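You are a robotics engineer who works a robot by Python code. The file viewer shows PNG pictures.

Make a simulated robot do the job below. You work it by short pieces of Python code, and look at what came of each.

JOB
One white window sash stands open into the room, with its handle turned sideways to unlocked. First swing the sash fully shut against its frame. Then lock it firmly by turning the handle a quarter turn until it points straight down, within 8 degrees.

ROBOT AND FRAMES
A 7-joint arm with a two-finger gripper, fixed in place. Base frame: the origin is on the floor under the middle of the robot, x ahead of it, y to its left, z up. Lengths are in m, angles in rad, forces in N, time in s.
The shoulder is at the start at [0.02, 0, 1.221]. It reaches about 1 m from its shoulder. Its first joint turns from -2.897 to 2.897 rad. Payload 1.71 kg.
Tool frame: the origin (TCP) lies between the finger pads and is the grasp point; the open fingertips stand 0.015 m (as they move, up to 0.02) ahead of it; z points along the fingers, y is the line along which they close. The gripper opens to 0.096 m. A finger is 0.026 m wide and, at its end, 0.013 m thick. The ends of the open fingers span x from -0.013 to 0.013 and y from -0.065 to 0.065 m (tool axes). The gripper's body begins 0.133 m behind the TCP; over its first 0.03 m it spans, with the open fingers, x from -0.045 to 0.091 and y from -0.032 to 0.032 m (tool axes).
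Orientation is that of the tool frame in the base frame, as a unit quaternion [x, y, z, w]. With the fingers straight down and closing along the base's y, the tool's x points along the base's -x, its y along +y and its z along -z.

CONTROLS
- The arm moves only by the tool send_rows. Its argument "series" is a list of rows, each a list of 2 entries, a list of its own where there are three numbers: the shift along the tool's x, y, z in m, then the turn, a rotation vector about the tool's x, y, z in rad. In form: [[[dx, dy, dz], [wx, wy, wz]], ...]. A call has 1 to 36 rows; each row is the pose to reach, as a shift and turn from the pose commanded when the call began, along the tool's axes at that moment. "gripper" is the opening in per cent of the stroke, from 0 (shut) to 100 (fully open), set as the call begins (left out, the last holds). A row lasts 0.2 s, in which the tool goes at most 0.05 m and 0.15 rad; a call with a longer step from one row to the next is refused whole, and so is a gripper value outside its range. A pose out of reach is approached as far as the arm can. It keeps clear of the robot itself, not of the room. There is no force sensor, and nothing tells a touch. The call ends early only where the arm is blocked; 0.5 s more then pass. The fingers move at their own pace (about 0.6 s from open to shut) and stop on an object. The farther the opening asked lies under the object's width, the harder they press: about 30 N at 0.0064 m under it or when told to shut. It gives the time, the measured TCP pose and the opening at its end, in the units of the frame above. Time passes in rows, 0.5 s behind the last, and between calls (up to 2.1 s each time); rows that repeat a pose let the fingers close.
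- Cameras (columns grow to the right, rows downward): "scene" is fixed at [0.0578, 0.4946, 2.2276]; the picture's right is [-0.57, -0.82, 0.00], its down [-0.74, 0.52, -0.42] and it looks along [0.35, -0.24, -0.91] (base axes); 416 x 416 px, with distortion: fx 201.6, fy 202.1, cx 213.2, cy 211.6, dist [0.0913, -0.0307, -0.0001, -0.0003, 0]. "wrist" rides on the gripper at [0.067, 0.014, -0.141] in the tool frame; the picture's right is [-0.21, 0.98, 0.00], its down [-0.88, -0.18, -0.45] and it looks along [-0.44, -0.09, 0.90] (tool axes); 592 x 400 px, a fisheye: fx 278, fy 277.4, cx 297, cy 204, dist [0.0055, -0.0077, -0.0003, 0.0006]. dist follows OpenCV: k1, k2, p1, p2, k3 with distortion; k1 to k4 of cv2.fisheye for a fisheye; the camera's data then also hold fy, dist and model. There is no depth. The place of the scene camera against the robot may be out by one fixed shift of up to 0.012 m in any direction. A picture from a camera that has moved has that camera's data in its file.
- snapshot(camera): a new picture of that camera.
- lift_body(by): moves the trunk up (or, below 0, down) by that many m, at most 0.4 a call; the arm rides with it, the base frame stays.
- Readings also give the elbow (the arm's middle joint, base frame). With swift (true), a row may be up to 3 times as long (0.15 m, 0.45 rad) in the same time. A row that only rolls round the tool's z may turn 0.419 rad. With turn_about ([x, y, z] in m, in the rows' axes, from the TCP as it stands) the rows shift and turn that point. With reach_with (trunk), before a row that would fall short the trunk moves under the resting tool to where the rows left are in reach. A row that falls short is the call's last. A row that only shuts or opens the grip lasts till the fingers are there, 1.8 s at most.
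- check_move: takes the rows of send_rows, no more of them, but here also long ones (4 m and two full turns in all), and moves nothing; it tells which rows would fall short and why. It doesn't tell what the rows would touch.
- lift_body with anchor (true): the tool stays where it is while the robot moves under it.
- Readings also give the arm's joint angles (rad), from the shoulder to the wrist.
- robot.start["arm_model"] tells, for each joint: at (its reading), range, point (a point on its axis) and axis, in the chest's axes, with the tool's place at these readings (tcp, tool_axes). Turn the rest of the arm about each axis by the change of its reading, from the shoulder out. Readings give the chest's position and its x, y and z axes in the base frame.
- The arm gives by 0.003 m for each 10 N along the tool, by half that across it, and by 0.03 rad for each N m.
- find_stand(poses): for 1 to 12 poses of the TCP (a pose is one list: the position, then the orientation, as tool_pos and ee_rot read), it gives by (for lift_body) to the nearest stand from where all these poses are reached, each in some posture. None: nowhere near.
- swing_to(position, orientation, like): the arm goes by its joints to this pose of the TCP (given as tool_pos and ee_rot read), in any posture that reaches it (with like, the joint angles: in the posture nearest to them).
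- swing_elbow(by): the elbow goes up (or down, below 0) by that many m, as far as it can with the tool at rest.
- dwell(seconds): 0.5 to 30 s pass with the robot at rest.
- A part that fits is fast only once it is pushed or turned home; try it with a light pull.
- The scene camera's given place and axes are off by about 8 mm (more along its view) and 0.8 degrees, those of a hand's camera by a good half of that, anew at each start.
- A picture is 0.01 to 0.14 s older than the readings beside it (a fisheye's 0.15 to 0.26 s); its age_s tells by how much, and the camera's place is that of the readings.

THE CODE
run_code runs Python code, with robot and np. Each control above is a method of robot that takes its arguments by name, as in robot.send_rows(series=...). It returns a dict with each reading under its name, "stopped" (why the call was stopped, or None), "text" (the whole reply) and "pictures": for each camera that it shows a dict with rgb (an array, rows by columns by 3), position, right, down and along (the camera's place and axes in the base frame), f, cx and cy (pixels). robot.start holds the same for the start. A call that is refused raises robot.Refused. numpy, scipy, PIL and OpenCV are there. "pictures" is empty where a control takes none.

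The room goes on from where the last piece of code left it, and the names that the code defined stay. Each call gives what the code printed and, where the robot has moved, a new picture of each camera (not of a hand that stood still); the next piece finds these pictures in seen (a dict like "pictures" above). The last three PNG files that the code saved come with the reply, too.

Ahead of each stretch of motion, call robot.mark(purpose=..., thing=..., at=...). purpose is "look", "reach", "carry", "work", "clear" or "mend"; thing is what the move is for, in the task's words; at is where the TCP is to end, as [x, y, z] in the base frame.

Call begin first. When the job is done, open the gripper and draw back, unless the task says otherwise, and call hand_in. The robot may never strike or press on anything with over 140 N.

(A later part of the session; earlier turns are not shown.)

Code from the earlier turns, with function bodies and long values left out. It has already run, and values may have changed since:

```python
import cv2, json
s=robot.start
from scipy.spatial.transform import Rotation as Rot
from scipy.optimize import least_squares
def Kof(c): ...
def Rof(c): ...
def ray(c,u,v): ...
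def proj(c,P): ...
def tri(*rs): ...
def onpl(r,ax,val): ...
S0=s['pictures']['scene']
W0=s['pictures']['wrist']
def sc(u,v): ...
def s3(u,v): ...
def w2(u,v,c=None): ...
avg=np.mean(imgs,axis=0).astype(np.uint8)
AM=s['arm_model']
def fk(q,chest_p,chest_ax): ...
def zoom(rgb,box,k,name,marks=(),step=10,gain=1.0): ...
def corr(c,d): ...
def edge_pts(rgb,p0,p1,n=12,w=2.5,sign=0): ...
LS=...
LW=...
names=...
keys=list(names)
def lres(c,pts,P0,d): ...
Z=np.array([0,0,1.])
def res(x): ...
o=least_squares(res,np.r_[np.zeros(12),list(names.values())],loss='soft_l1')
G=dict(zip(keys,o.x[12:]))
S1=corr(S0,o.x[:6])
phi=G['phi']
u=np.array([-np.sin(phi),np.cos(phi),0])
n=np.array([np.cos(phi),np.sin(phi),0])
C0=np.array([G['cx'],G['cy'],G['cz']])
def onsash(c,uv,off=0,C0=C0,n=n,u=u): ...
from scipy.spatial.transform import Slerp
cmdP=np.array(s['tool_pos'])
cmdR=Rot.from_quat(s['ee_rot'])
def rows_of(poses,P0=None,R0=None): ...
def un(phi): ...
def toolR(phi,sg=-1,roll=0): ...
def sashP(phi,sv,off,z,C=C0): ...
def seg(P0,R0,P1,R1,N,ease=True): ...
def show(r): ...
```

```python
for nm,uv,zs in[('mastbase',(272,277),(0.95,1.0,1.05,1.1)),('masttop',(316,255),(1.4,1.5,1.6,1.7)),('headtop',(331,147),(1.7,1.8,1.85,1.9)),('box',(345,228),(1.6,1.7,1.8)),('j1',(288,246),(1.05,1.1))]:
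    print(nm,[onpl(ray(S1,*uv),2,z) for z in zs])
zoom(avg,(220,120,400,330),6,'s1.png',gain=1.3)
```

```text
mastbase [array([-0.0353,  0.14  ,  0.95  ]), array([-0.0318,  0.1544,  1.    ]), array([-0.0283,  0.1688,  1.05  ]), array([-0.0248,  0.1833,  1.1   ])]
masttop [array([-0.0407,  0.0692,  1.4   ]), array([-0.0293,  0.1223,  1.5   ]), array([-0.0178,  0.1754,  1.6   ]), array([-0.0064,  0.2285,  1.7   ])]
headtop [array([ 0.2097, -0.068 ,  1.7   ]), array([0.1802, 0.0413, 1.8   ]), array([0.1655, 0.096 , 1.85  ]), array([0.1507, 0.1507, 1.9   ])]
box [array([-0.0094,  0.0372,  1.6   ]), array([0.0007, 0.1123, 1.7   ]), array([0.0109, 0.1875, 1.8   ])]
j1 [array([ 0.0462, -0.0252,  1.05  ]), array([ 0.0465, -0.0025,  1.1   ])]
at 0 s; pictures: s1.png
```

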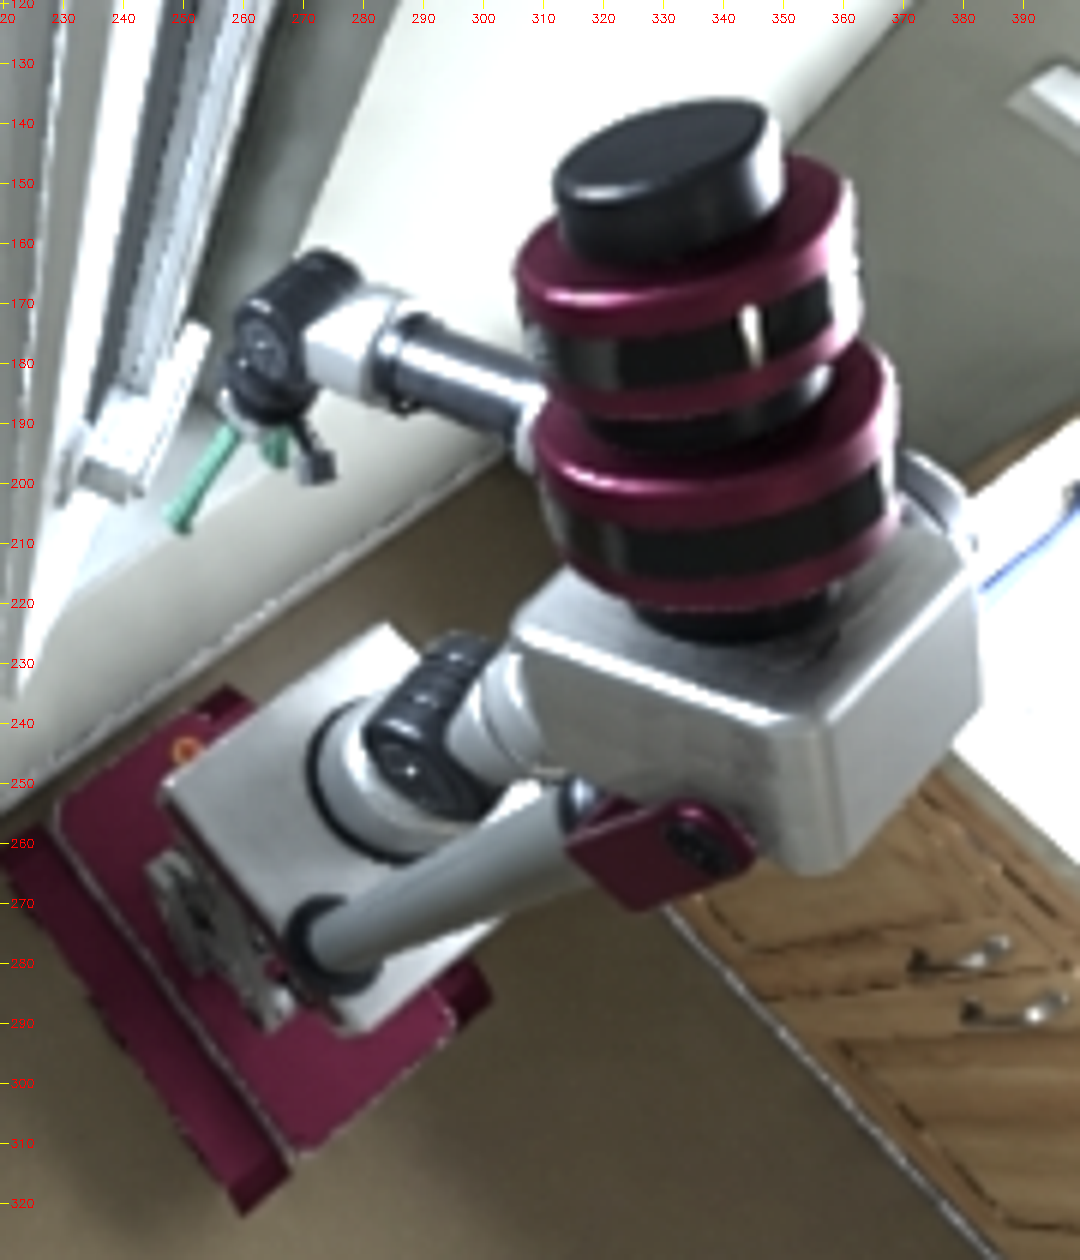

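```python
CH=np.array(s['chest position']);CA=s['chest axes'];Rx=Rot.from_rotvec([0,.0165,0]).as_matrix()
def FK(q,lift=0):
    P,A,t,R=fk(q,CH+[0,0,lift],CA);return P@Rx.T,A@Rx.T,Rx@t,Rx@R
q0=np.array(s['joint angles']);print(FK(q0)[2:],FK(q0)[0])
lo,hi=np.array(AM['range']).T
def IK(P,R,qi,lift=0,q3=None,w=0.002):
    def f(q):
        _,_,t,M=FK(q,lift);r=list((t-P)*3)+list(Rot.from_matrix(M@R.as_matrix().T).as_rotvec())+list(w*(q-qi))
        if q3 is not None:r.append(q[2]-q3)
        return r
    o=least_squares(f,np.clip(qi,lo+1e-3,hi-1e-3),bounds=(lo,hi),max_nfev=60);return o.x,np.linalg.norm(o.fun[:6])
rng=np.random.default_rng(0)
def keyposes(sg): return {'pre':(sashP(phi,.28,.13,1.58),toolR(phi,sg)),'grasp':(sashP(phi,.28,.045,1.58),toolR(phi,sg)),'shut':(sashP(0,.28,.045,1.58),toolR(0,sg)),'lock':(sashP(0,.338,.045,1.522),toolR(0,sg,np.pi/2))}
for nm,(P,R) in keyposes(-1).items():
    print(nm,P);L=[]
    for i in range(40):
        q,e=IK(P,R,rng.uniform(lo,hi))
        if e<2e-3:
            el=FK(q)[0][3]
            if el[1]<0.02 and abs(q[2])<1.9: L.append((np.arctan2(el[1],el[0]),q,el))
    for a,q,el in sorted(L,key=lambda a:a[0]):print('  ',np.round(q,2),np.round(el,2))
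```

```text
(array([0.3202, 0.0198, 1.2469]), array([[-1.    ,  0.0025, -0.0018],
       [ 0.0024,  1.    , -0.0002],
       [ 0.0018, -0.0002, -1.0001]])) [[ 0.0373  0.0002  1.0509]
 [ 0.04    0.0002  1.2203]
 [ 0.018  -0.0044  1.3389]
 [ 0.0042 -0.0118  1.6229]
 [ 0.1173 -0.001   1.6081]
 [ 0.3207  0.0199  1.504 ]
 [ 0.3205  0.0199  1.4339]]
pre [0.2207 0.1364 1.58  ]
   [-0.01 -1.14  0.02  2.35 -2.1  -0.6   0.64] [-0.31 -0.    1.43]
   [-0.43 -1.12  0.09  2.35  0.18  0.33 -1.68] [-0.27 -0.14  1.44]
   [-0.48 -1.11  0.09  2.35  0.02  0.32 -1.51] [-0.26 -0.16  1.44]
   [-0.51 -1.11  0.1   2.35 -0.08  0.32 -1.42] [-0.26 -0.16  1.44]
   [-0.88 -1.07  0.14  2.35  2.2  -0.53  2.56] [-0.17 -0.26  1.45]
   [-1.08 -1.05  0.15  2.35 -1.13  0.7  -0.41] [-0.12 -0.29  1.46]
   [-1.2  -1.03  0.15  2.35  1.93 -0.81  2.8 ] [-0.08 -0.3   1.46]
   [-1.56 -0.98  0.16  2.35 -1.36  1.15 -0.22] [ 0.03 -0.31  1.48]
   [-2.04 -0.93  0.13  2.35 -1.49  1.6  -0.15] [ 0.18 -0.27  1.49]
   [-2.29 -0.9   0.1   2.35 -1.54  1.83 -0.14] [ 0.23 -0.22  1.5 ]
grasp [0.2942 0.1791 1.58  ]
   [-0.18 -0.9   0.14  2.34 -1.89 -0.27  0.44] [-0.24 -0.05  1.5 ]
   [-0.42 -0.88  0.11  2.34  0.32  0.1  -1.81] [-0.22 -0.11  1.51]
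   [-0.43 -0.88  0.11  2.34 -2.86 -0.09  1.37] [-0.22 -0.11  1.51]
   [-0.43 -0.88  0.11  2.34  0.24  0.09 -1.73] [-0.22 -0.12  1.51]
   [-0.48 -0.87  0.1   2.34  2.86 -0.09  1.92] [-0.21 -0.13  1.51]
   [-0.49 -0.87  0.1   2.34  2.83 -0.1   1.95] [-0.21 -0.13  1.51]
   [-0.49 -0.87  0.1   2.34 -0.36  0.1  -1.14] [-0.21 -0.13  1.51]
   [-0.51 -0.87  0.1   2.34 -0.48  0.1  -1.02] [-0.21 -0.13  1.51]
   [-0.52 -0.87  0.1   2.34 -0.54  0.11 -0.96] [-0.2  -0.14  1.51]
   [-0.53 -0.87  0.1   2.34 -0.63  0.11 -0.88] [-0.2  -0.14  1.51]
   [-0.53 -0.87  0.1   2.34  2.48 -0.11  2.29] [-0.2  -0.14  1.51]
   [-0.55 -0.87  0.09  2.34  2.4  -0.12  2.37] [-0.2  -0.14  1.51]
   [-0.58 -0.87  0.09  2.34 -0.9   0.14 -0.62] [-0.19 -0.15  1.51]
   [-0.82 -0.86  0.05  2.34 -1.33  0.33 -0.23] [-0.15 -0.2   1.52]
   [-1.45 -0.86 -0.06  2.34 -1.56  0.88 -0.11] [ 0.01 -0.28  1.51]
   [-2.55 -0.98 -0.18  2.34  1.34 -1.88  2.92] [ 0.31 -0.17  1.47]
shut [0.4288 0.2396 1.58  ]
   [-0.85 -0.27  0.18  2.06  1.47 -1.03 -2.87] [-0.   -0.05  1.62]
   [-1.17 -0.26 -0.06  2.06 -1.71  1.13  0.25] [ 0.02 -0.06  1.62]
   [-1.53 -0.28 -0.33  2.06 -1.76  1.24  0.23] [ 0.06 -0.08  1.62]
   [-1.58 -0.29 -0.37  2.06 -1.76  1.26  0.23] [ 0.06 -0.08  1.62]
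   [-2.75 -0.76 -0.86  2.06 -2.17  2.01 -0.07] [ 0.29 -0.07  1.53]
   [-0.05 -0.4   0.72  2.06  1.61 -0.7  -2.86] [-0.09  0.02  1.6 ]
   [-0.06 -0.4   0.71  2.06 -1.54  0.71  0.28] [-0.08  0.02  1.6 ]
lock [0.4288 0.2976 1.522 ]
   [-2.86 -0.62 -1.15  2.08  1.05 -1.91 -1.37] [ 0.27 -0.03  1.55]
   [-1.18 -0.1  -0.01  2.08 -1.76  1.21  2.02] [ 0.05 -0.    1.62]
   [-1.14 -0.1   0.02  2.08 -1.76  1.21  2.02] [ 0.05 -0.    1.62]
   [-1.08 -0.1   0.08  2.08  1.39 -1.2  -1.12] [0.04 0.   1.62]
   [-0.78 -0.11  0.35  2.08  1.4  -1.17 -1.11] [0.03 0.01 1.62]
   [-0.47 -0.12  0.63  2.08  1.42 -1.12 -1.1 ] [0.02 0.01 1.62]
at 0 s; pictures: none, as the robot has not moved
```

```python
def graspR(ph,yaw,roll=0,sg=-1):
    u,n=un(ph)
    return Rot.from_rotvec(n*roll)*toolR(ph+yaw,sg)
def job(yaw,sg=-1,h=1.58,sv=.28):
    p=[(sashP(a,sv,.045,h),graspR(a,yaw,0,sg)) for a in np.linspace(phi,0,6)]
    p+=[(sashP(0,.338-(.338-sv)*np.cos(a),.045,h-(.338-sv)*np.sin(a)),graspR(0,yaw,a,sg)) for a in np.linspace(0,np.pi/2,5)[1:]]
    P,R=p[-1];p.append((P-.1*R.apply([0,0,1]),R))
    return p
for sg in(-1,1):
  for yw in(0,15,25,35):
    yaw=np.radians(yw);J=job(yaw,sg);Rp=J[0][1];pre=J[0][0]-.09*Rp.apply([0,0,1])
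    path=seg(cmdP,cmdR,pre,Rp,12,False)+J
    print(sg,yw,robot.check_move(series=rows_of(path))['text'])
```

```text
-1 0 would fall short: row 7, 8, 9, 10, 11, 12, 13, 14, 15, 16, 17, 18, 19, 20, 21, 22, 23 (row 7: the arm would meet the robot's body; short by 0.014 m and 0.087 rad; another posture of the arm reaches the last pose; with reach_with the robot looks for a place from which the rows are in reach)
-1 15 every row is in reach
-1 25 every row is in reach
-1 35 every row is in reach
1 0 would fall short: row 15, 16, 17, 18, 19, 20, 21, 22, 23 (row 15: the arm would meet the robot's body; short by 0.03 m and 0.105 rad; another posture of the arm reaches the last pose; with reach_with the robot looks for a place from which the rows are in reach)
1 15 would fall short: row 22, 23 (row 22: joint 6 at its end (1 is at the shoulder); short by 0.012 m and 2.985 rad; the last pose is in reach with the trunk moved by -0.05 m; with reach_with the robot looks for a place from which the rows are in reach)
1 25 would fall short: row 22, 23 (row 22: joint 6 at its end (1 is at the shoulder); short by 0.012 m and 3.072 rad; another posture of the arm reaches the last pose; with reach_with the robot looks for a place from which the rows are in reach)
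1 35 would fall short: row 22, 23 (row 22: joint 6 at its end (1 is at the shoulder); short by 0.012 m and 3.124 rad; another posture of the arm reaches the last pose; with reach_with the robot looks for a place from which the rows are in reach)
at 0 s; pictures: scene, wrist
```

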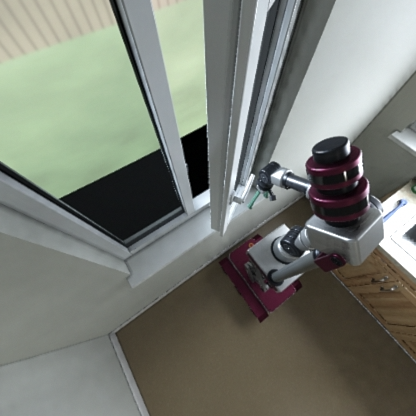

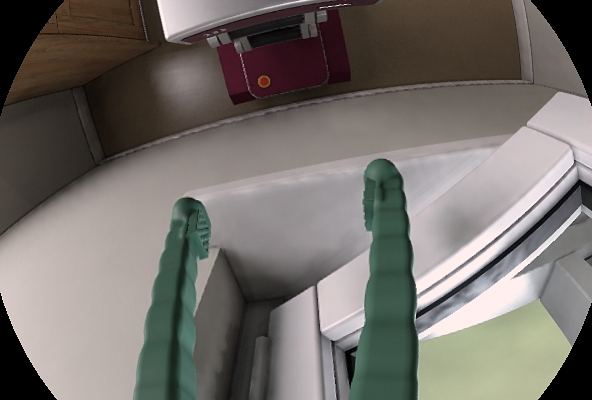

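```python
for yw in(15,20,25):
  for h in(1.54,1.62):
    yaw=np.radians(yw);J=job(yaw,-1,h);Rp=J[0][1];pre=J[0][0]-.10*Rp.apply([0,0,1])
    print(yw,h,robot.check_move(series=rows_of(seg(cmdP,cmdR,pre,Rp,20)+J))['text'])
yaw=np.radians(20);J=job(yaw);Rp=J[0][1];pre=J[0][0]-.11*Rp.apply([0,0,1])
hand=np.array([[a,b,.02] for a in(-.013,.013) for b in(-.065,.065)]+[[a,b,c] for a in(-.045,.1) for b in(-.04,.04) for c in(-.125,-.17)]+[[a,b,-.257] for a in(-.06,.06) for b in(-.07,.07)])
q=q0.copy()
for P,R in seg(cmdP,cmdR,pre,Rp,22)+J:
    q,e=IK(P,R,q,w=.01);H=P+R.apply(hand)
    print(P,'clr %.3f'%(-(H-C0)@n).min(),np.round(q,2),np.round(FK(q)[0][3],2),round(e,4))
```

```text
15 1.54 would fall short: row 31 (row 31: the arm would meet the robot's body; short by 0.029 m and 0.0 rad; the last pose is in reach with the trunk moved by 0.05 m; with reach_with the robot looks for a place from which the rows are in reach)
15 1.62 every row is in reach
20 1.54 would fall short: row 30 (row 30: the arm would meet the robot's body; short by 0.005 m and 0.087 rad; another posture of the arm reaches the last pose; with reach_with the robot looks for a place from which the rows are in reach)
20 1.62 every row is in reach
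25 1.54 every row is in reach
25 1.62 every row is in reach
[0.3186 0.0228 1.2554] clr 0.025 [-0.2  -0.25 -0.08  2.24 -0.05  1.09  0.1 ] [-0.01 -0.01  1.62] 0.0
[0.3155 0.0251 1.2658] clr 0.040 [-0.21 -0.3  -0.06  2.25 -0.08  1.07  0.09] [-0.03 -0.02  1.62] 0.0
[0.312  0.0278 1.278 ] clr 0.058 [-0.23 -0.36 -0.03  2.27 -0.11  1.05  0.07] [-0.06 -0.02  1.61] 0.0
[0.308  0.0308 1.2916] clr 0.073 [-0.24 -0.42 -0.01  2.29 -0.14  1.04  0.05] [-0.08 -0.03  1.61] 0.0
[0.3036 0.0341 1.3066] clr 0.078 [-0.26 -0.5   0.01  2.3  -0.18  1.01  0.01] [-0.11 -0.04  1.6 ] 0.0
[0.2989 0.0377 1.3227] clr 0.084 [-0.28 -0.57  0.03  2.32 -0.21  0.99 -0.03] [-0.13 -0.05  1.58] 0.0
[0.294  0.0415 1.3397] clr 0.090 [-0.31 -0.64  0.05  2.33 -0.24  0.96 -0.07] [-0.16 -0.06  1.57] 0.0
[0.2888 0.0454 1.3574] clr 0.095 [-0.35 -0.72  0.06  2.35 -0.28  0.93 -0.12] [-0.18 -0.08  1.55] 0.0
[0.2834 0.0494 1.3758] clr 0.093 [-0.39 -0.79  0.06  2.36 -0.32  0.89 -0.18] [-0.2  -0.1   1.53] 0.0
[0.2779 0.0536 1.3945] clr 0.092 [-0.44 -0.86  0.06  2.38 -0.35  0.85 -0.24] [-0.21 -0.12  1.52] 0.0
[0.2724 0.0578 1.4134] clr 0.091 [-0.49 -0.92  0.05  2.39 -0.39  0.81 -0.31] [-0.22 -0.14  1.5 ] 0.0
[0.2669 0.062  1.4323] clr 0.091 [-0.55 -0.98  0.04  2.4  -0.43  0.77 -0.38] [-0.22 -0.16  1.48] 0.0
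[0.2614 0.0661 1.451 ] clr 0.093 [-0.62 -1.04  0.02  2.41 -0.47  0.73 -0.45] [-0.22 -0.19  1.46] 0.0
[0.2561 0.0702 1.4694] clr 0.096 [-0.69 -1.08 -0.    2.41 -0.51  0.68 -0.52] [-0.22 -0.21  1.45] 0.0
[0.2509 0.0741 1.4871] clr 0.099 [-0.76 -1.12 -0.02  2.41 -0.55  0.65 -0.59] [-0.21 -0.24  1.43] 0.0
[0.2459 0.0779 1.5041] clr 0.104 [-0.84 -1.15 -0.04  2.4  -0.59  0.62 -0.67] [-0.19 -0.26  1.42] 0.0
[0.2412 0.0814 1.5202] clr 0.109 [-0.92 -1.18 -0.07  2.39 -0.63  0.59 -0.75] [-0.17 -0.29  1.41] 0.0
[0.2368 0.0847 1.5352] clr 0.112 [-1.01 -1.2  -0.09  2.38 -0.66  0.57 -0.82] [-0.15 -0.31  1.4 ] 0.0
[0.2328 0.0877 1.5488] clr 0.115 [-1.09 -1.22 -0.1   2.36 -0.69  0.57 -0.89] [-0.12 -0.32  1.4 ] 0.0
[0.2293 0.0904 1.561 ] clr 0.119 [-1.16 -1.23 -0.11  2.35 -0.71  0.56 -0.96] [-0.1  -0.34  1.39] 0.0
[0.2262 0.0927 1.5714] clr 0.122 [-1.23 -1.24 -0.12  2.33 -0.72  0.57 -1.02] [-0.07 -0.35  1.39] 0.0
[0.2237 0.0946 1.58  ] clr 0.125 [-1.29 -1.25 -0.13  2.31 -0.73  0.58 -1.07] [-0.05 -0.36  1.39] 0.0
[0.2942 0.1791 1.58  ] clr 0.022 [-1.18 -0.94 -0.27  2.32 -0.8   0.19 -1.02] [-0.06 -0.28  1.49] 0.0002
[0.3183 0.1967 1.58  ] clr -0.007 [-0.94 -0.81 -0.2   2.32 -0.76  0.05 -0.96] [-0.1  -0.22  1.53] 0.0001
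[0.344  0.2118 1.58  ] clr -0.036 [-0.68 -0.7  -0.06  2.3  -0.7  -0.05 -0.92] [-0.13 -0.15  1.56] 0.0001
[0.3713 0.224  1.58  ] clr -0.065 [-0.39 -0.63  0.12  2.27 -0.6  -0.11 -0.91] [-0.15 -0.07  1.57] 0.0002
[0.3996 0.2333 1.58  ] clr -0.094 [-0.11 -0.58  0.33  2.23 -0.5  -0.14 -0.9 ] [-0.15 -0.01  1.58] 0.0002
[0.4288 0.2396 1.58  ] clr -0.124 [ 0.18 -0.57  0.54  2.17 -0.41 -0.14 -0.89] [-0.14  0.05  1.58] 0.0001
[0.4288 0.244  1.5578] clr -0.138 [ 0.37 -0.63  0.7   2.31 -0.07 -0.4  -0.74] [-0.14  0.1   1.57] 0.0002
[0.4288 0.2566 1.539 ] clr -0.153 [ 0.52 -0.66  0.92  2.37  0.28 -0.59 -0.57] [-0.14  0.14  1.56] 0.0001
[0.4288 0.2754 1.5264] clr -0.169 [ 0.65 -0.72  1.15  2.35  0.65 -0.68 -0.37] [-0.13  0.18  1.54] 0.0001
[0.4288 0.2976 1.522 ] clr -0.184 [ 0.75 -0.78  1.31  2.24  1.04 -0.69 -0.25] [-0.13  0.22  1.52] 0.0001
[0.3348 0.2976 1.4878] clr -0.102 [ 0.5  -0.95  1.27  2.38  1.31 -0.67 -0.4 ] [-0.22  0.18  1.47] 0.0001
at 0 s; pictures: scene, wrist
```

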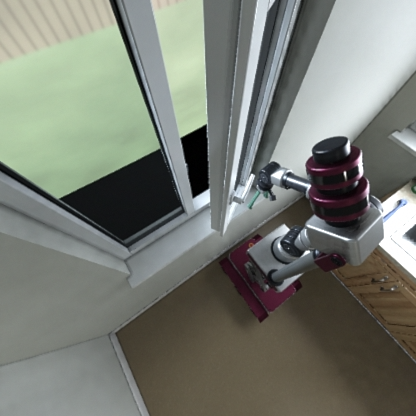

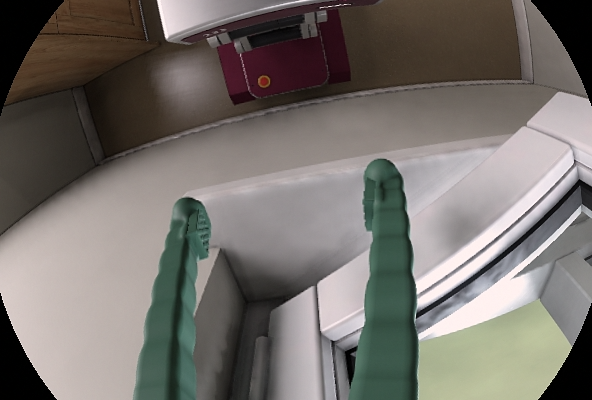

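```python
def go(poses,gripper=None,**kw):
    global cmdP,cmdR
    a=dict(series=rows_of(poses),**kw)
    if gripper is not None:a['gripper']=gripper
    r=robot.send_rows(**a);show(r)
    cmdP,cmdR=np.array(poses[-1][0]),poses[-1][1]
    print('err',np.array(r['tool_pos'])-cmdP,(Rot.from_quat(r['ee_rot'])*cmdR.inv()).as_rotvec())
    return r
yaw=np.radians(25);J=job(yaw);Rp=J[0][1];pre=J[0][0]-.11*Rp.apply([0,0,1])
path=seg(cmdP,cmdR,pre,Rp,24)
print(min((-(P+R.apply(hand)-C0)@n).min() for P,R in path[3:]))
ck=robot.check_move(series=rows_of(path+J))['text'];print(ck)
if 'every row' in ck:
    robot.mark(purpose='reach',thing='window handle',at=[float(a) for a in pre])
    r=go(path,gripper=75)
```

```text
0.07101901205518847
every row is in reach
{'stopped': None, 'time_s': 5.3, 'tool_pos': [0.2325, 0.0877, 1.5778], 'ee_rot': [0.675, -0.213, 0.211, -0.675], 'grip_width': 0.072, 'joint angles': [-1.361, -1.279, -0.202, 2.283, -0.637, 0.581, -1.237], 'elbow': [-0.05, -0.3657, 1.3716], "joints allow a turn about the tool's z of": [6.109, -2.269], 'trunk travel left (down, up)': [-0.3, 0.086], 'chest position': [0.0195, 0.0007, 1.2203], 'chest axes': [[0.9999, 0.0, -0.016], [0.0, 1.0, -0.0005], [0.016, 0.0005, 0.9999]]}
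err [ 0.0011 -0.0011 -0.0022] [ 0.0008  0.0027 -0.0004]
at 5 s; pictures: scene, wrist
```

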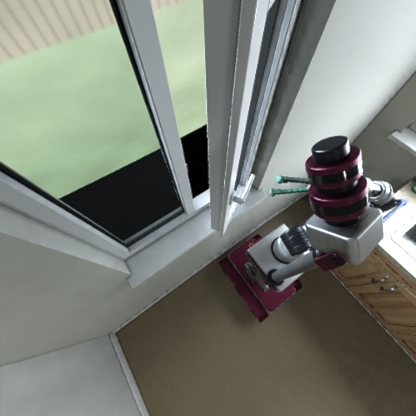

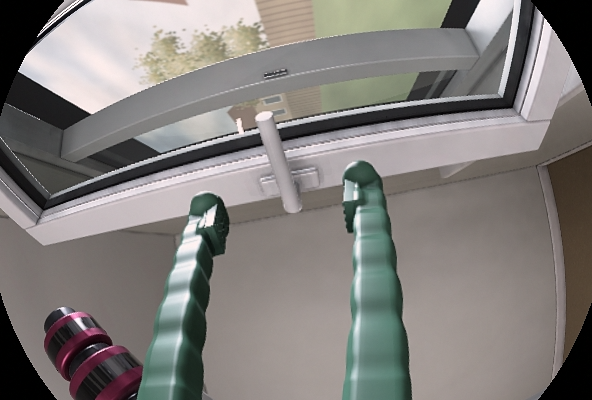

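```python
def snap(cam,N=6):
    ps=[robot.snapshot(camera=cam)['pictures'][cam] for i in range(N)]
    c=dict(ps[-1]);c['rgb']=np.mean([p['rgb'].astype(float) for p in ps],axis=0).astype(np.uint8);return c
WA=snap('wrist');SA=snap('scene');rA=r
print({k:v for k,v in WA.items() if k!='rgb'})
zoom(WA['rgb'],(230,55,350,225),8,'w1.png')
zoom(WA['rgb'],(400,0,592,200),6,'w2.png')
zoom(SA['rgb'],(215,155,315,215),12,'s1.png')
```

```text
{'position': array([ 0.2082, -0.066 ,  1.5646]), 'right': array([-0.1705,  0.1182, -0.9783]), 'down': array([-0.9734,  0.1343,  0.1859]), 'along': array([0.1533, 0.9839, 0.0921]), 'f': 278.0, 'cx': 297.0, 'cy': 204.0, 'fy': 277.4, 'dist': array([ 0.0055, -0.0077, -0.0003,  0.0006]), 'model': 'fisheye', 'age_s': 0.19}
at 5 s; pictures: w1.png, w2.png, s1.png
```

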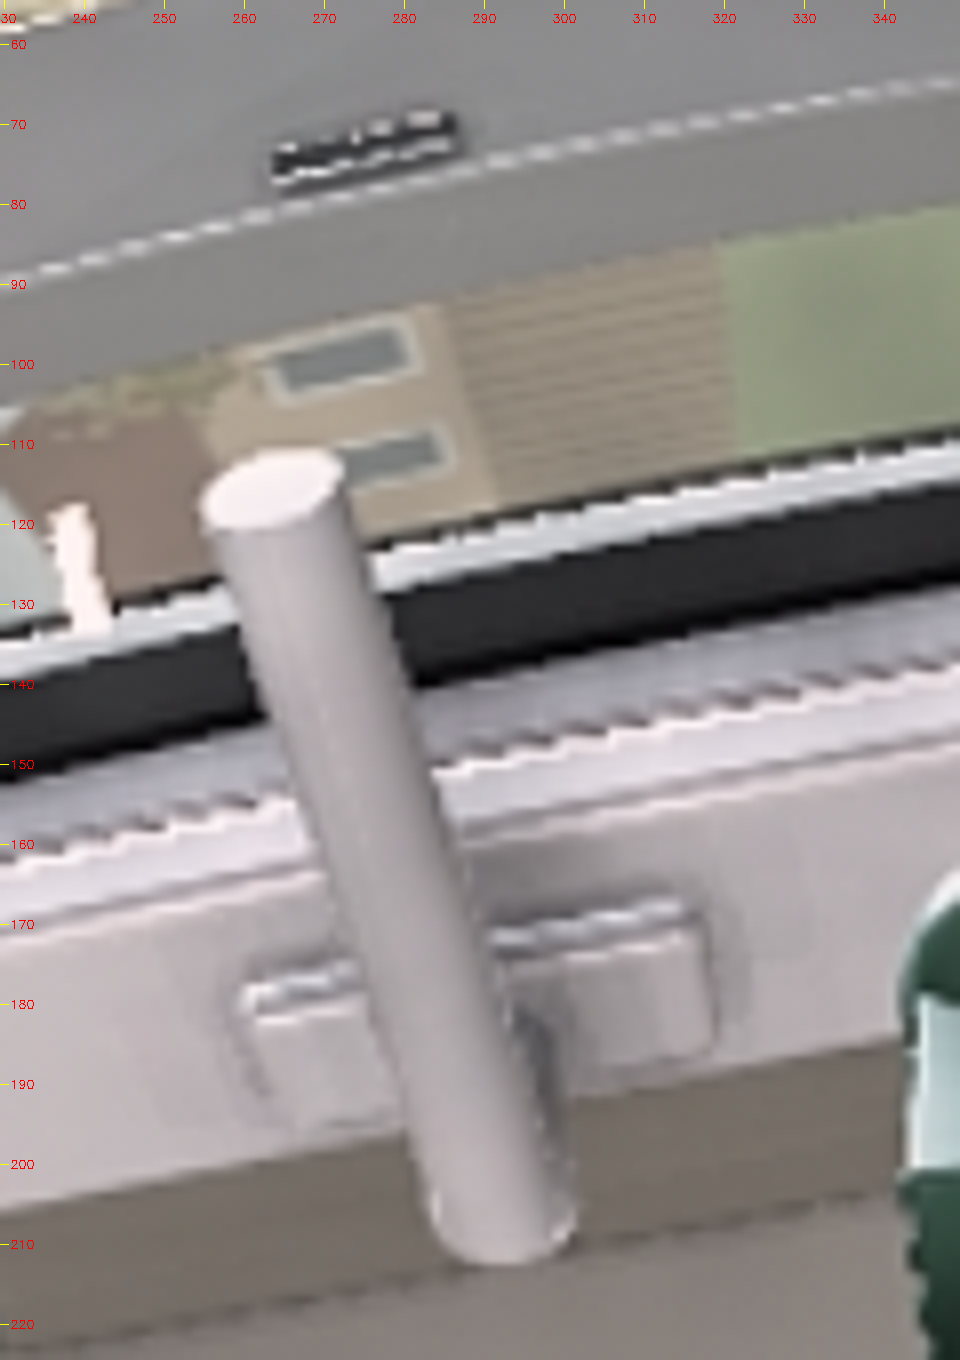

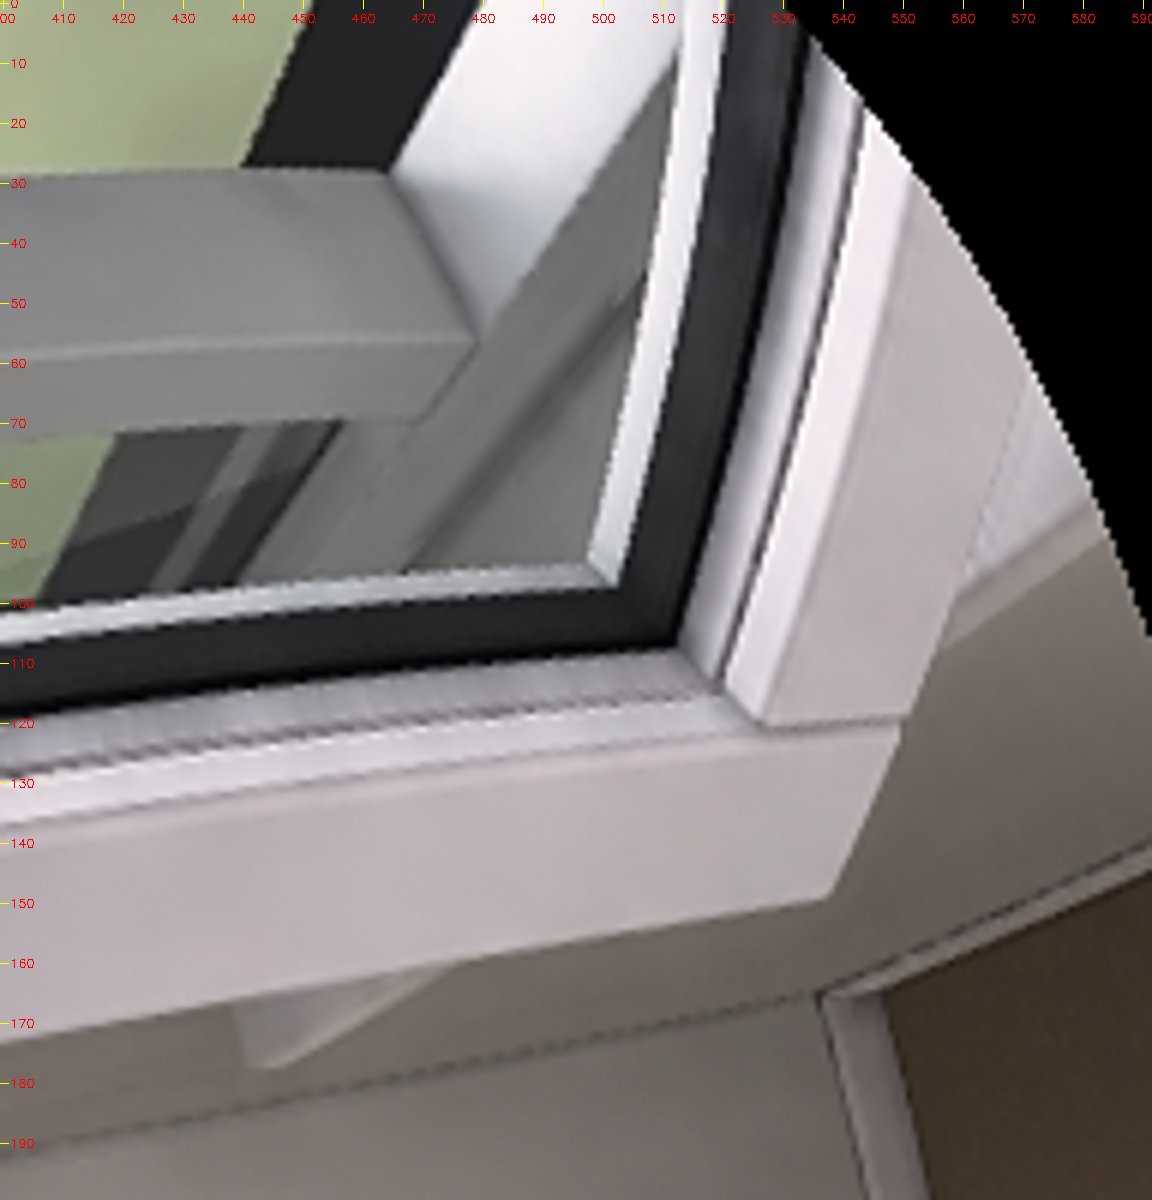

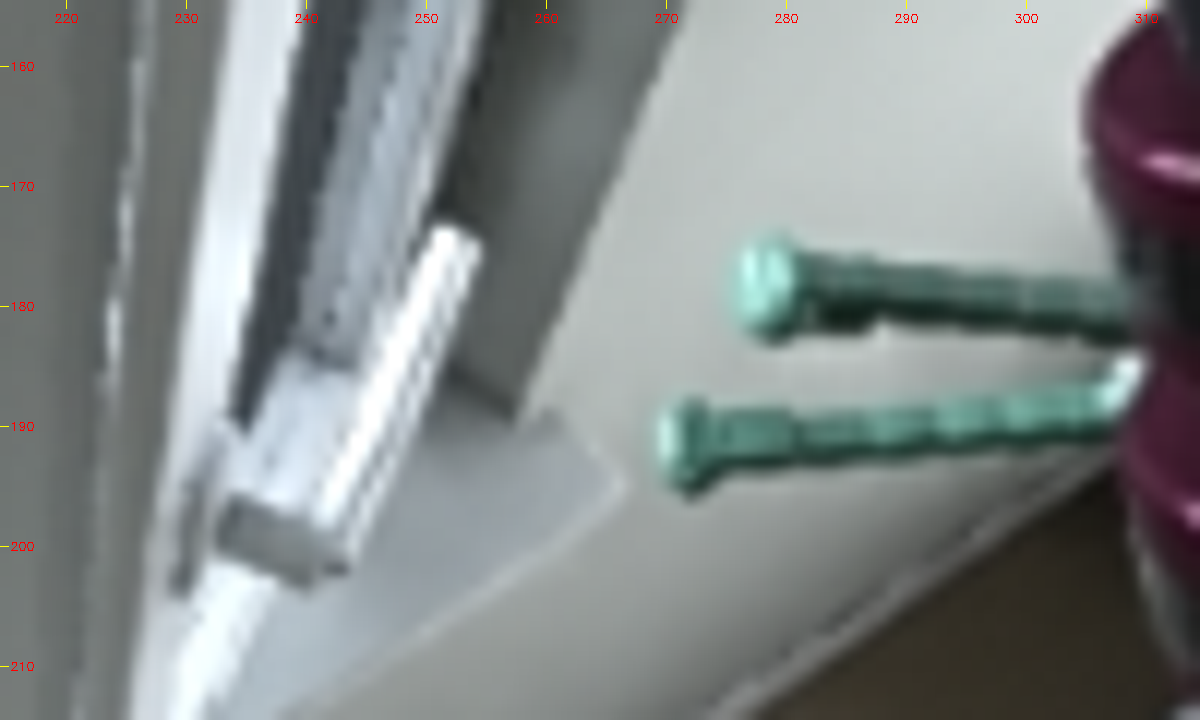

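```python
def wcorr(c,d):
    R=Rof(c);return corr(c,np.r_[R.T@d[:3],R.T@d[3:6]])
names=dict({k:float(v) for k,v in G.items() if k not in('th','yaw')},hz=1.585,hs=.34,ho=.045,s0=.35,s1=.23,hr=.008,ro=.008,rl=.035,rw=.014,zt=1.98,st=.05,gx=.33,gy=.24,gz=1.25,mw=.05,hd=0.)
keys=list(names)
LA={'sashE':edge_pts(WA['rgb'],(232,205),(275,197),4,3),'sashE2':edge_pts(WA['rgb'],(395,173.5),(430,167.7),3,3),
    'levL':edge_pts(WA['rgb'],(256.5,122),(283,204),8,2),'levR':edge_pts(WA['rgb'],(274,119),(286,159),5,2)}
def base_res(x):
    S=corr(S0,x[:6]);Wc=wcorr(W0,x[6:12]);Wa=wcorr(WA,x[6:12]);g=dict(zip(keys,x[12:]));r=[]
    r+=list(x[:3]/.009)+list(x[3:6]/.010)+list(x[6:9]/.003)+list(x[9:12]/.006)
    u,n=un(g['phi']);C0=np.array([g['cx'],g['cy'],g['cz']]);C1=C0+g['W']*u
    def pt(c,P,uv,sg=1): r.extend((proj(c,np.array(P))[0]-uv)/sg)
    pt(Wc,C0,(270.5,311));pt(Wc,C1,(557,91));pt(S,C1,(222.5,236));pt(Wa,C1,(537.5,149))
    pt(Wa,[C1[0],C1[1],g['zt']],(44,245),1.5)
    pt(Wa,C1-g['st']*u,(549.5,120.5));pt(Wc,C1-g['st']*u,(526,124.5));pt(Wc,C0+g['st']*u,(316,283.5))
    Gp=[g['gx'],g['gy'],g['gz']];pt(Wa,Gp,(512.3,107));pt(Wc,Gp,(578.8,178.8))
    r+=lres(Wc,LW['railB1'][::2],C0,u)
    r+=lres(S,LS['sashR'][::4],C1,Z);r+=lres(Wa,list(LA['sashE'][::3])+list(LA['sashE2'][::2]),C1,Z)
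    pt(Wc,[g['xw'],g['yr'],g['zs']],(220.5,247.5));pt(Wc,[g['xf'],g['yr'],g['zs']],(246.5,301.5));pt(S,[g['xw'],g['yr'],g['zs']],(257.5,189.5))
    r+=lres(S,LS['revR'][::4],[g['xw'],g['yr'],0],Z)
    r+=lres(S,[(125,260),(186,220),(208,206)],[g['xf'],0,g['zs']],[0,1,0])
    r+=lres(Wa,[(467,94),(490,65),(506,47)],[g['xf'],0,g['zs']],[0,1,0])
    r+=lres(S,[(130,273)],[g['xw'],0,g['zs']],[0,1,0])
    r+=lres(S,LS['sillF'][::4],[g['xs'],0,g['zs']],[0,1,0])
    B=[g['xb'],g['ym'],g['zf']];pt(Wc,B,(538.5,298));pt(S,B,(192.5,198),1.5);pt(Wa,B,(464.3,28))
    B=[g['xf'],g['ym'],g['zf']];pt(Wc,B,(555.5,260),1.5);pt(S,B,(194,210),1.5);pt(Wa,B,(479,56.8))
    pt(Wa,[g['xf'],g['ym']+g['mw'],g['zf']],(469.5,69))
    r+=lres(Wa,[(240,87.3),(300,74),(340,66.3),(420,57.8)],B,Z)
    r+=lres(S,LS['mulR'][::4],[g['xb'],g['ym'],0],Z)
    r+=lres(Wc,LW['frameOut'],[g['xb'],0,g['zf']],[0,1,0])
    E=[g['ex'],g['ey'],g['ez']];pt(Wc,E,(263.5,81));pt(S,E,(250.3,244.3))
    F=[g['fx'],g['fy'],0];pt(Wc,F,(521.5,80));pt(S,F,(115.5,331.8));pt(Wa,F,(546.5,165))
    r.append((g['xw']-g['fx']-.014)/.006)
    pt(S,[.3211,.0209+.056,1.236],(249.5,207.9));pt(S,[.3211,.0209-.056,1.236],(266.4,196.5));pt(S,W0['position'],(272.3,197.8),2)
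    TP=np.array(rA['tool_pos']);TR=Rot.from_quat(rA['ee_rot'])
    pt(S,TP+TR.apply([0,-.045,.011]),(278.3,178.5));pt(S,TP+TR.apply([0,.045,.011]),(271.7,191.5))
    def sp(sv,off,z): return np.r_[(C0+sv*u-off*n)[:2],z]
    E1=sp(g['s1'],g['ho'],g['hz']+g['hd']);E0=sp(g['s0'],g['ho'],g['hz'])
    pt(Wa,E1,(263.6,115.5),.5);pt(S,E1,(252.6,174.6),.7);pt(Wa,E0,(292,207.5));pt(S,E0,(241.7,201),.7)
    for k,sg in(('levL',1),('levR',-1)):
        for p in LA[k]:
            o_,d=ray(Wa,*p);m=np.cross(d,E0-E1);m/=np.linalg.norm(m);r.append((abs((E1-o_)@m)-g['hr'])/.001)
    for uv,a,b in[((261.3,181.5),-1,1),((316,171),-1,-1),((318,186.5),1,-1),((265.5,196),1,1)]:
        pt(Wa,sp(g['hs']+a*g['rw'],g['ro'],g['hz']+b*g['rl']),uv)
    r.append((g['ro']-.009)/.003)
    pt(S,sp(g['hs']+.009,.028,g['hz']),(236.7,200.2),1.5)
    return r
o=least_squares(lambda x:np.array(base_res(x)),np.r_[np.zeros(12),list(names.values())],loss='soft_l1')
X=o.x;G=dict(zip(keys,o.x[12:]));print(o.x[:12],o.cost);print({k:round(float(v),4) for k,v in G.items()});print(np.round(o.fun,1))
sd=np.sqrt(np.diag(np.linalg.inv(o.jac.T@o.jac)));print({k:round(float(v),4) for k,v in zip(keys,sd[12:])})
```

```text
[-0.017   0.0288  0.014   0.0065  0.0144 -0.003   0.0068 -0.003  -0.0013
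 -0.0023  0.0008 -0.0011] 33.23757423465254
{'cx': 0.4674, 'cy': -0.0319, 'cz': 1.1893, 'W': 0.3737, 'phi': 0.5242, 'xw': 0.3968, 'yr': -0.0675, 'zs': 1.1608, 'xf': 0.4781, 'ym': 0.3156, 'xb': 0.5455, 'zf': 1.2112, 'xs': 0.3285, 'ex': 0.246, 'ey': -0.0877, 'ez': 0.299, 'fx': 0.3827, 'fy': 1.3901, 'hz': 1.5924, 'hs': 0.3457, 'ho': 0.0445, 's0': 0.3474, 's1': 0.2204, 'hr': 0.0077, 'ro': 0.0092, 'rl': 0.0336, 'rw': 0.0137, 'zt': 2.1445, 'st': 0.0615, 'gx': 0.3346, 'gy': 0.2361, 'gz': 1.2645, 'mw': 0.0485, 'hd': -0.0016}
[-1.9  3.2  1.6  0.7  1.4 -0.3  2.3 -1.  -0.4 -0.4  0.1 -0.2  0.2  0.1
  0.4 -0.8 -0.3 -0.2 -1.7  0.5 -0.1 -0.4 -0.8 -0.3 -2.  -1.3 -0.2 -0.
  0.   0.2 -0.   0.1  0.2 -1.1  0.4  0.  -0.  -0.1 -0.2 -0.4 -0.6 -0.2
 -0.2  1.4  0.4 -0.5  0.7  0.5  0.5 -0.7 -0.7 -0.7 -0.6  0.8  0.9  0.4
  1.3  0.2  0.5 -0.3 -0.2  0.6  0.4 -0.  -0.6  1.7  0.7  1.3 -0.7  0.1
  2.8 -0.5  0.6 -0.9  0.4  0.3  0.1 -0.6  0.  -0.3  0.3  0.6  1.4 -1.6
  0.2 -0.4  0.2  0.3  1.3  0.3 -1.1 -0.3 -0.4  0.2 -0.4 -0.3  0.   0.1
 -1.9 -1.3 -0.9 -0.7 -0.  -0.2  0.2 -0.4 -0.1 -0.1  0.2  1.3 -0.7  0.3
 -0.1 -0.7 -0.3 -0.   0.1  0.1  0.4 -1.6  0.7 -1.2  1.3 -0.3 -1.8  0.2
  0.2  0.6 -1.1  0.4 -0.7 -0.   0.3 -0.5  0.8  0.1  0.1 -0.3  0.4]
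{'cx': 0.0049, 'cy': 0.0037, 'cz': 0.0044, 'W': 0.0081, 'phi': 0.0053, 'xw': 0.0028, 'yr': 0.0038, 'zs': 0.0047, 'xf': 0.0036, 'ym': 0.0047, 'xb': 0.0053, 'zf': 0.0039, 'xs': 0.0047, 'ex': 0.0051, 'ey': 0.0107, 'ez': 0.0671, 'fx': 0.0038, 'fy': 0.0089, 'hz': 0.0029, 'hs': 0.0082, 'ho': 0.0026, 's0': 0.0078, 's1': 0.0061, 'hr': 0.0004, 'ro': 0.0027, 'rl': 0.001, 'rw': 0.001, 'zt': 0.0127, 'st': 0.0018, 'gx': 0.0041, 'gy': 0.0093, 'gz': 0.007, 'mw': 0.0039, 'hd': 0.0009}
at 5 s; pictures: none, as the robot has not moved
```

```python
S1=corr(S0,X[:6]);W1=wcorr(W0,X[6:12]);WA1=wcorr(WA,X[6:12])
phi=G['phi'];u,n=un(phi);C0=np.array([G['cx'],G['cy'],G['cz']])
for off in(-.005,0,.005):
    print(off,[onsash(W1,uv,off,C0,n,u)[1] for uv in[(256,340),(262.5,338),(268,339),(249.5,398),(265,398)]])
def sashP(ph,sv,off,z):
    u,n=un(ph);P=C0+sv*u-off*n;P[2]=z;return P
HZ=G['hz'];HS=.344;HO=G['ho']-.002;RG=.078
def job(yaw,N1=6,N2=4):
    p=[(sashP(a,HS-RG,HO,HZ),graspR(a,yaw)) for a in np.linspace(phi,0,N1+1)]
    p+=[(sashP(0,HS-RG*np.cos(a),HO,HZ-RG*np.sin(a)),graspR(0,yaw,a)) for a in np.linspace(0,np.pi/2,N2+1)[1:]]
    P,R=p[-1];p.append((P-.1*R.apply([0,0,1]),R));return p
J=job(yaw,8,12);print(J[0][0],J[8][0],J[-2][0]);print(robot.check_move(series=rows_of(seg(cmdP,cmdR,*J[0],6)+J[1:]))['text'])
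TP=np.array(rA['tool_pos']);TR=Rot.from_quat(rA['ee_rot'])
mk=[proj(WA1,[TP+TR.apply([a,b,c]) for a,c in[(-.013,.015),(.013,.015),(.013,-.02),(-.013,-.02),(-.013,.015)]]) for b in(-.036,.036)]
mk+=[proj(WA1,[sashP(phi,G['s1'],G['ho'],HZ),sashP(phi,HS,G['ho'],HZ),sashP(phi,HS,0,HZ)]),proj(WA1,J[0][0])]
zoom(WA['rgb'],(170,95,400,275),5,'w1.png',marks=mk)
```

```text
-0.005 [array([-0.0247, -0.005 ,  1.214 ]), array([-0.0145, -0.005 ,  1.2159]), array([-0.0058, -0.005 ,  1.2211]), array([-0.0237, -0.005 ,  1.283 ]), array([-0.003, -0.005,  1.288])]
0 [array([-0.0184,  0.    ,  1.2197]), array([-0.0085,  0.    ,  1.2215]), array([-0.0001,  0.    ,  1.2265]), array([-0.0174,  0.    ,  1.2864]), array([0.0027, 0.    , 1.2912])]
0.005 [array([-0.012 ,  0.005 ,  1.2253]), array([-0.0024,  0.005 ,  1.227 ]), array([0.0057, 0.005 , 1.2319]), array([-0.011 ,  0.005 ,  1.2898]), array([0.0083, 0.005 , 1.2944])]
[0.2975 0.1771 1.5924] [0.4249 0.2341 1.5924] [0.4249 0.3121 1.5144]
every row is in reach
at 5 s; pictures: scene, wrist, w1.png
```

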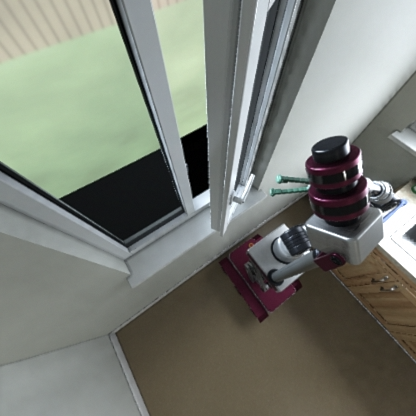

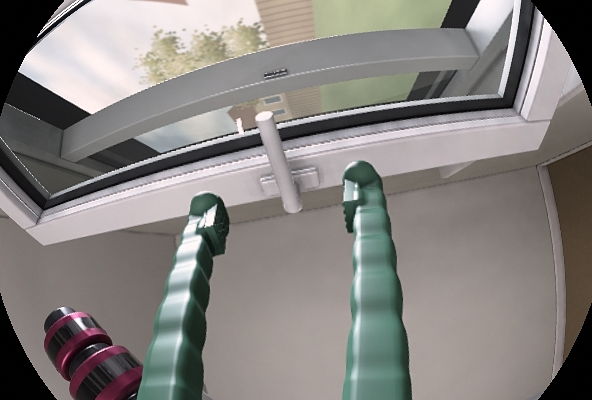

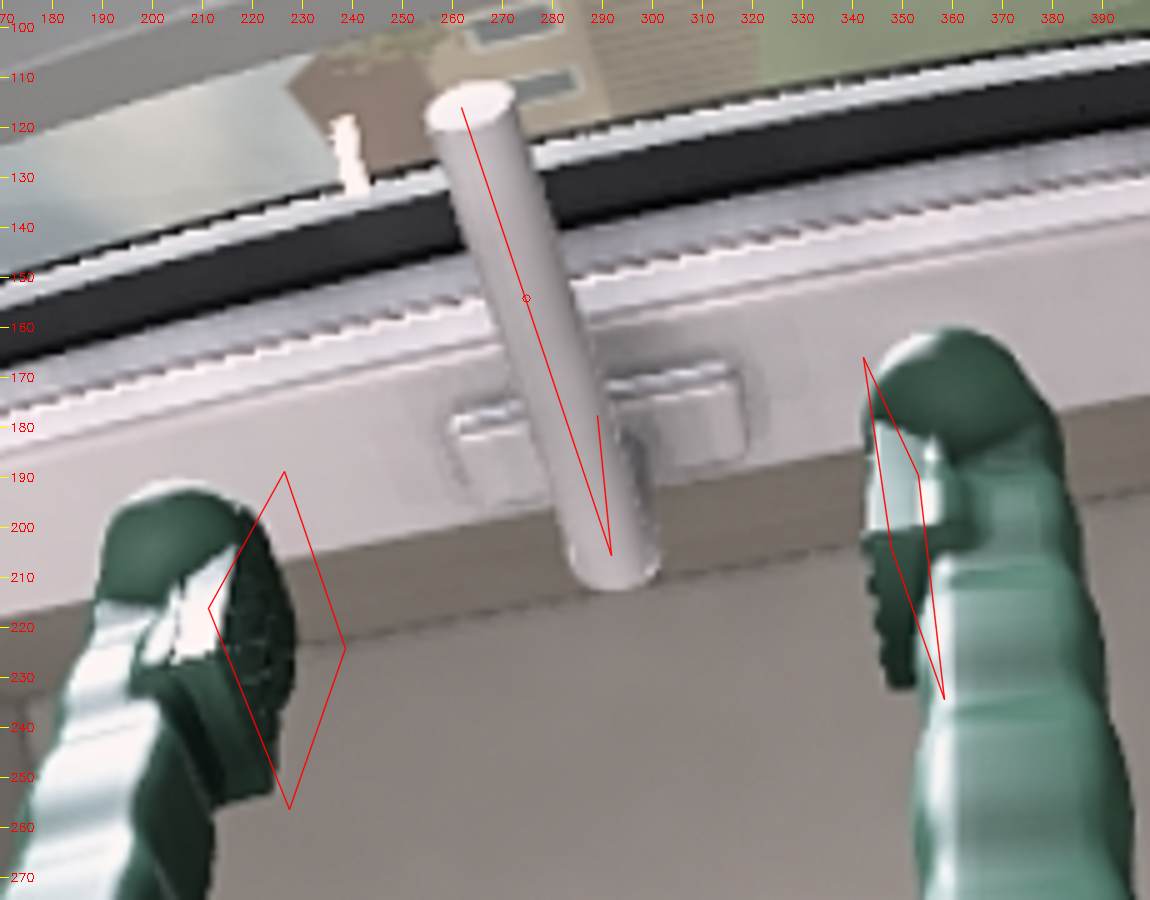

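```python
NX=len(X)
T0P=np.array(s['tool_pos']);T0R=Rot.from_quat(s['ee_rot'])
def pad_res(x,y):
    r=[];Wa=wcorr(WA,x[6:12]);Wc=wcorr(W0,x[6:12])
    for i,(c,P,R,b,l,rr) in enumerate([(Wa,TP,TR,.036,(213.5,226),(342,201)),(Wa,TP,TR,.036,(216.5,203.5),(344,178.5)),(Wc,T0P,T0R,.048,(197,231.5),(362.5,200)),(Wc,T0P,T0R,.048,(198,209),(367,177))]):
        a,db,cz=y[3*i:3*i+3]
        r+=list(proj(c,P+R.apply([a,-b-db,cz]))[0]-l)+list(proj(c,P+R.apply([a,b+db,cz]))[0]-rr)+[db/.002,(a-.008)/.004]
    return r
o=least_squares(lambda x:np.array(base_res(x[:NX])+pad_res(x,x[NX:])),np.r_[X,[.01,0,0]*4],loss='soft_l1')
X=o.x[:NX];Y=o.x[NX:];G=dict(zip(keys,X[12:]));print(X[:12],o.cost,Y,np.round(o.fun[-24:],1));print({k:round(float(v),4) for k,v in G.items()})
S1=corr(S0,X[:6]);W1=wcorr(W0,X[6:12]);WA1=wcorr(WA,X[6:12])
phi=G['phi'];u,n=un(phi);C0=np.array([G['cx'],G['cy'],G['cz']])
HZ=G['hz'];HS=G['hs']-.001;HO=G['ho']-.002
J=job(yaw,8,12);print(J[0][0],J[8][0],J[-2][0])
```

```text
[-0.0167  0.0282  0.0123  0.0069  0.0148 -0.0022  0.0098 -0.0039  0.0002
 -0.0021 -0.0006 -0.0005] 38.74467581949749 [ 0.0087 -0.0034 -0.0211  0.0099  0.0013  0.0034  0.0067 -0.0056 -0.0225
  0.0077  0.0021  0.0027] [-0.  -0.8  0.4  0.6 -1.7  0.2  0.  -0.1 -0.1  0.2  0.6  0.5 -0.  -0.6
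  0.4  0.4 -2.8 -0.3 -0.1  0.4 -0.4 -0.3  1.1 -0.1]
{'cx': 0.4655, 'cy': -0.0286, 'cz': 1.1897, 'W': 0.3695, 'phi': 0.5237, 'xw': 0.3965, 'yr': -0.0648, 'zs': 1.1598, 'xf': 0.4777, 'ym': 0.3161, 'xb': 0.5443, 'zf': 1.2102, 'xs': 0.3281, 'ex': 0.246, 'ey': -0.085, 'ez': 0.3035, 'fx': 0.3828, 'fy': 1.391, 'hz': 1.5897, 'hs': 0.3414, 'ho': 0.0446, 's0': 0.3429, 's1': 0.2167, 'hr': 0.0077, 'ro': 0.0093, 'rl': 0.0334, 'rw': 0.0136, 'zt': 2.14, 'st': 0.0609, 'gx': 0.3339, 'gy': 0.2354, 'gz': 1.2646, 'mw': 0.0485, 'hd': -0.0018}
[0.2973 0.1774 1.5897] [0.4229 0.2338 1.5897] [0.4229 0.3118 1.5117]
at 5 s; pictures: none, as the robot has not moved
```

```python
bias=np.array([.001,-.001,-.002])
Pg,Rg=J[0]
robot.mark(purpose='reach',thing='window handle',at=[float(a) for a in Pg])
r=go(seg(cmdP,cmdR,Pg-bias,Rg,6),gripper=48)
rB=r;WB=snap('wrist');SB=snap('scene');WB1=wcorr(WB,X[6:12])
mk=[proj(WB1,[sashP(phi,G['s1'],G['ho'],HZ),sashP(phi,HS,G['ho'],HZ),sashP(phi,HS,0,HZ)]),proj(WB1,np.array(r['tool_pos']))]
zoom(WB['rgb'],(190,90,400,310),5,'w1.png',marks=mk)
zoom(SB['rgb'],(215,155,315,215),12,'s1.png')
```

```text
{'stopped': None, 'time_s': 7.6, 'tool_pos': [0.2941, 0.1778, 1.5919], 'ee_rot': [0.675, -0.212, 0.212, -0.674], 'grip_width': 0.0458, 'joint angles': [-1.339, -0.977, -0.335, 2.262, -0.726, 0.267, -1.157], 'elbow': [-0.0386, -0.3073, 1.4775], "joints allow a turn about the tool's z of": [6.109, -2.269], 'trunk travel left (down, up)': [-0.3, 0.086], 'chest position': [0.0198, 0.0003, 1.2203], 'chest axes': [[0.9999, 0.0, -0.0163], [0.0, 1.0, -0.0001], [0.0163, 0.0001, 0.9999]]}
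err [-0.0022 -0.0006  0.0002] [-0.0013  0.0004  0.0017]
at 8 s; pictures: scene, wrist, w1.png, s1.png
```

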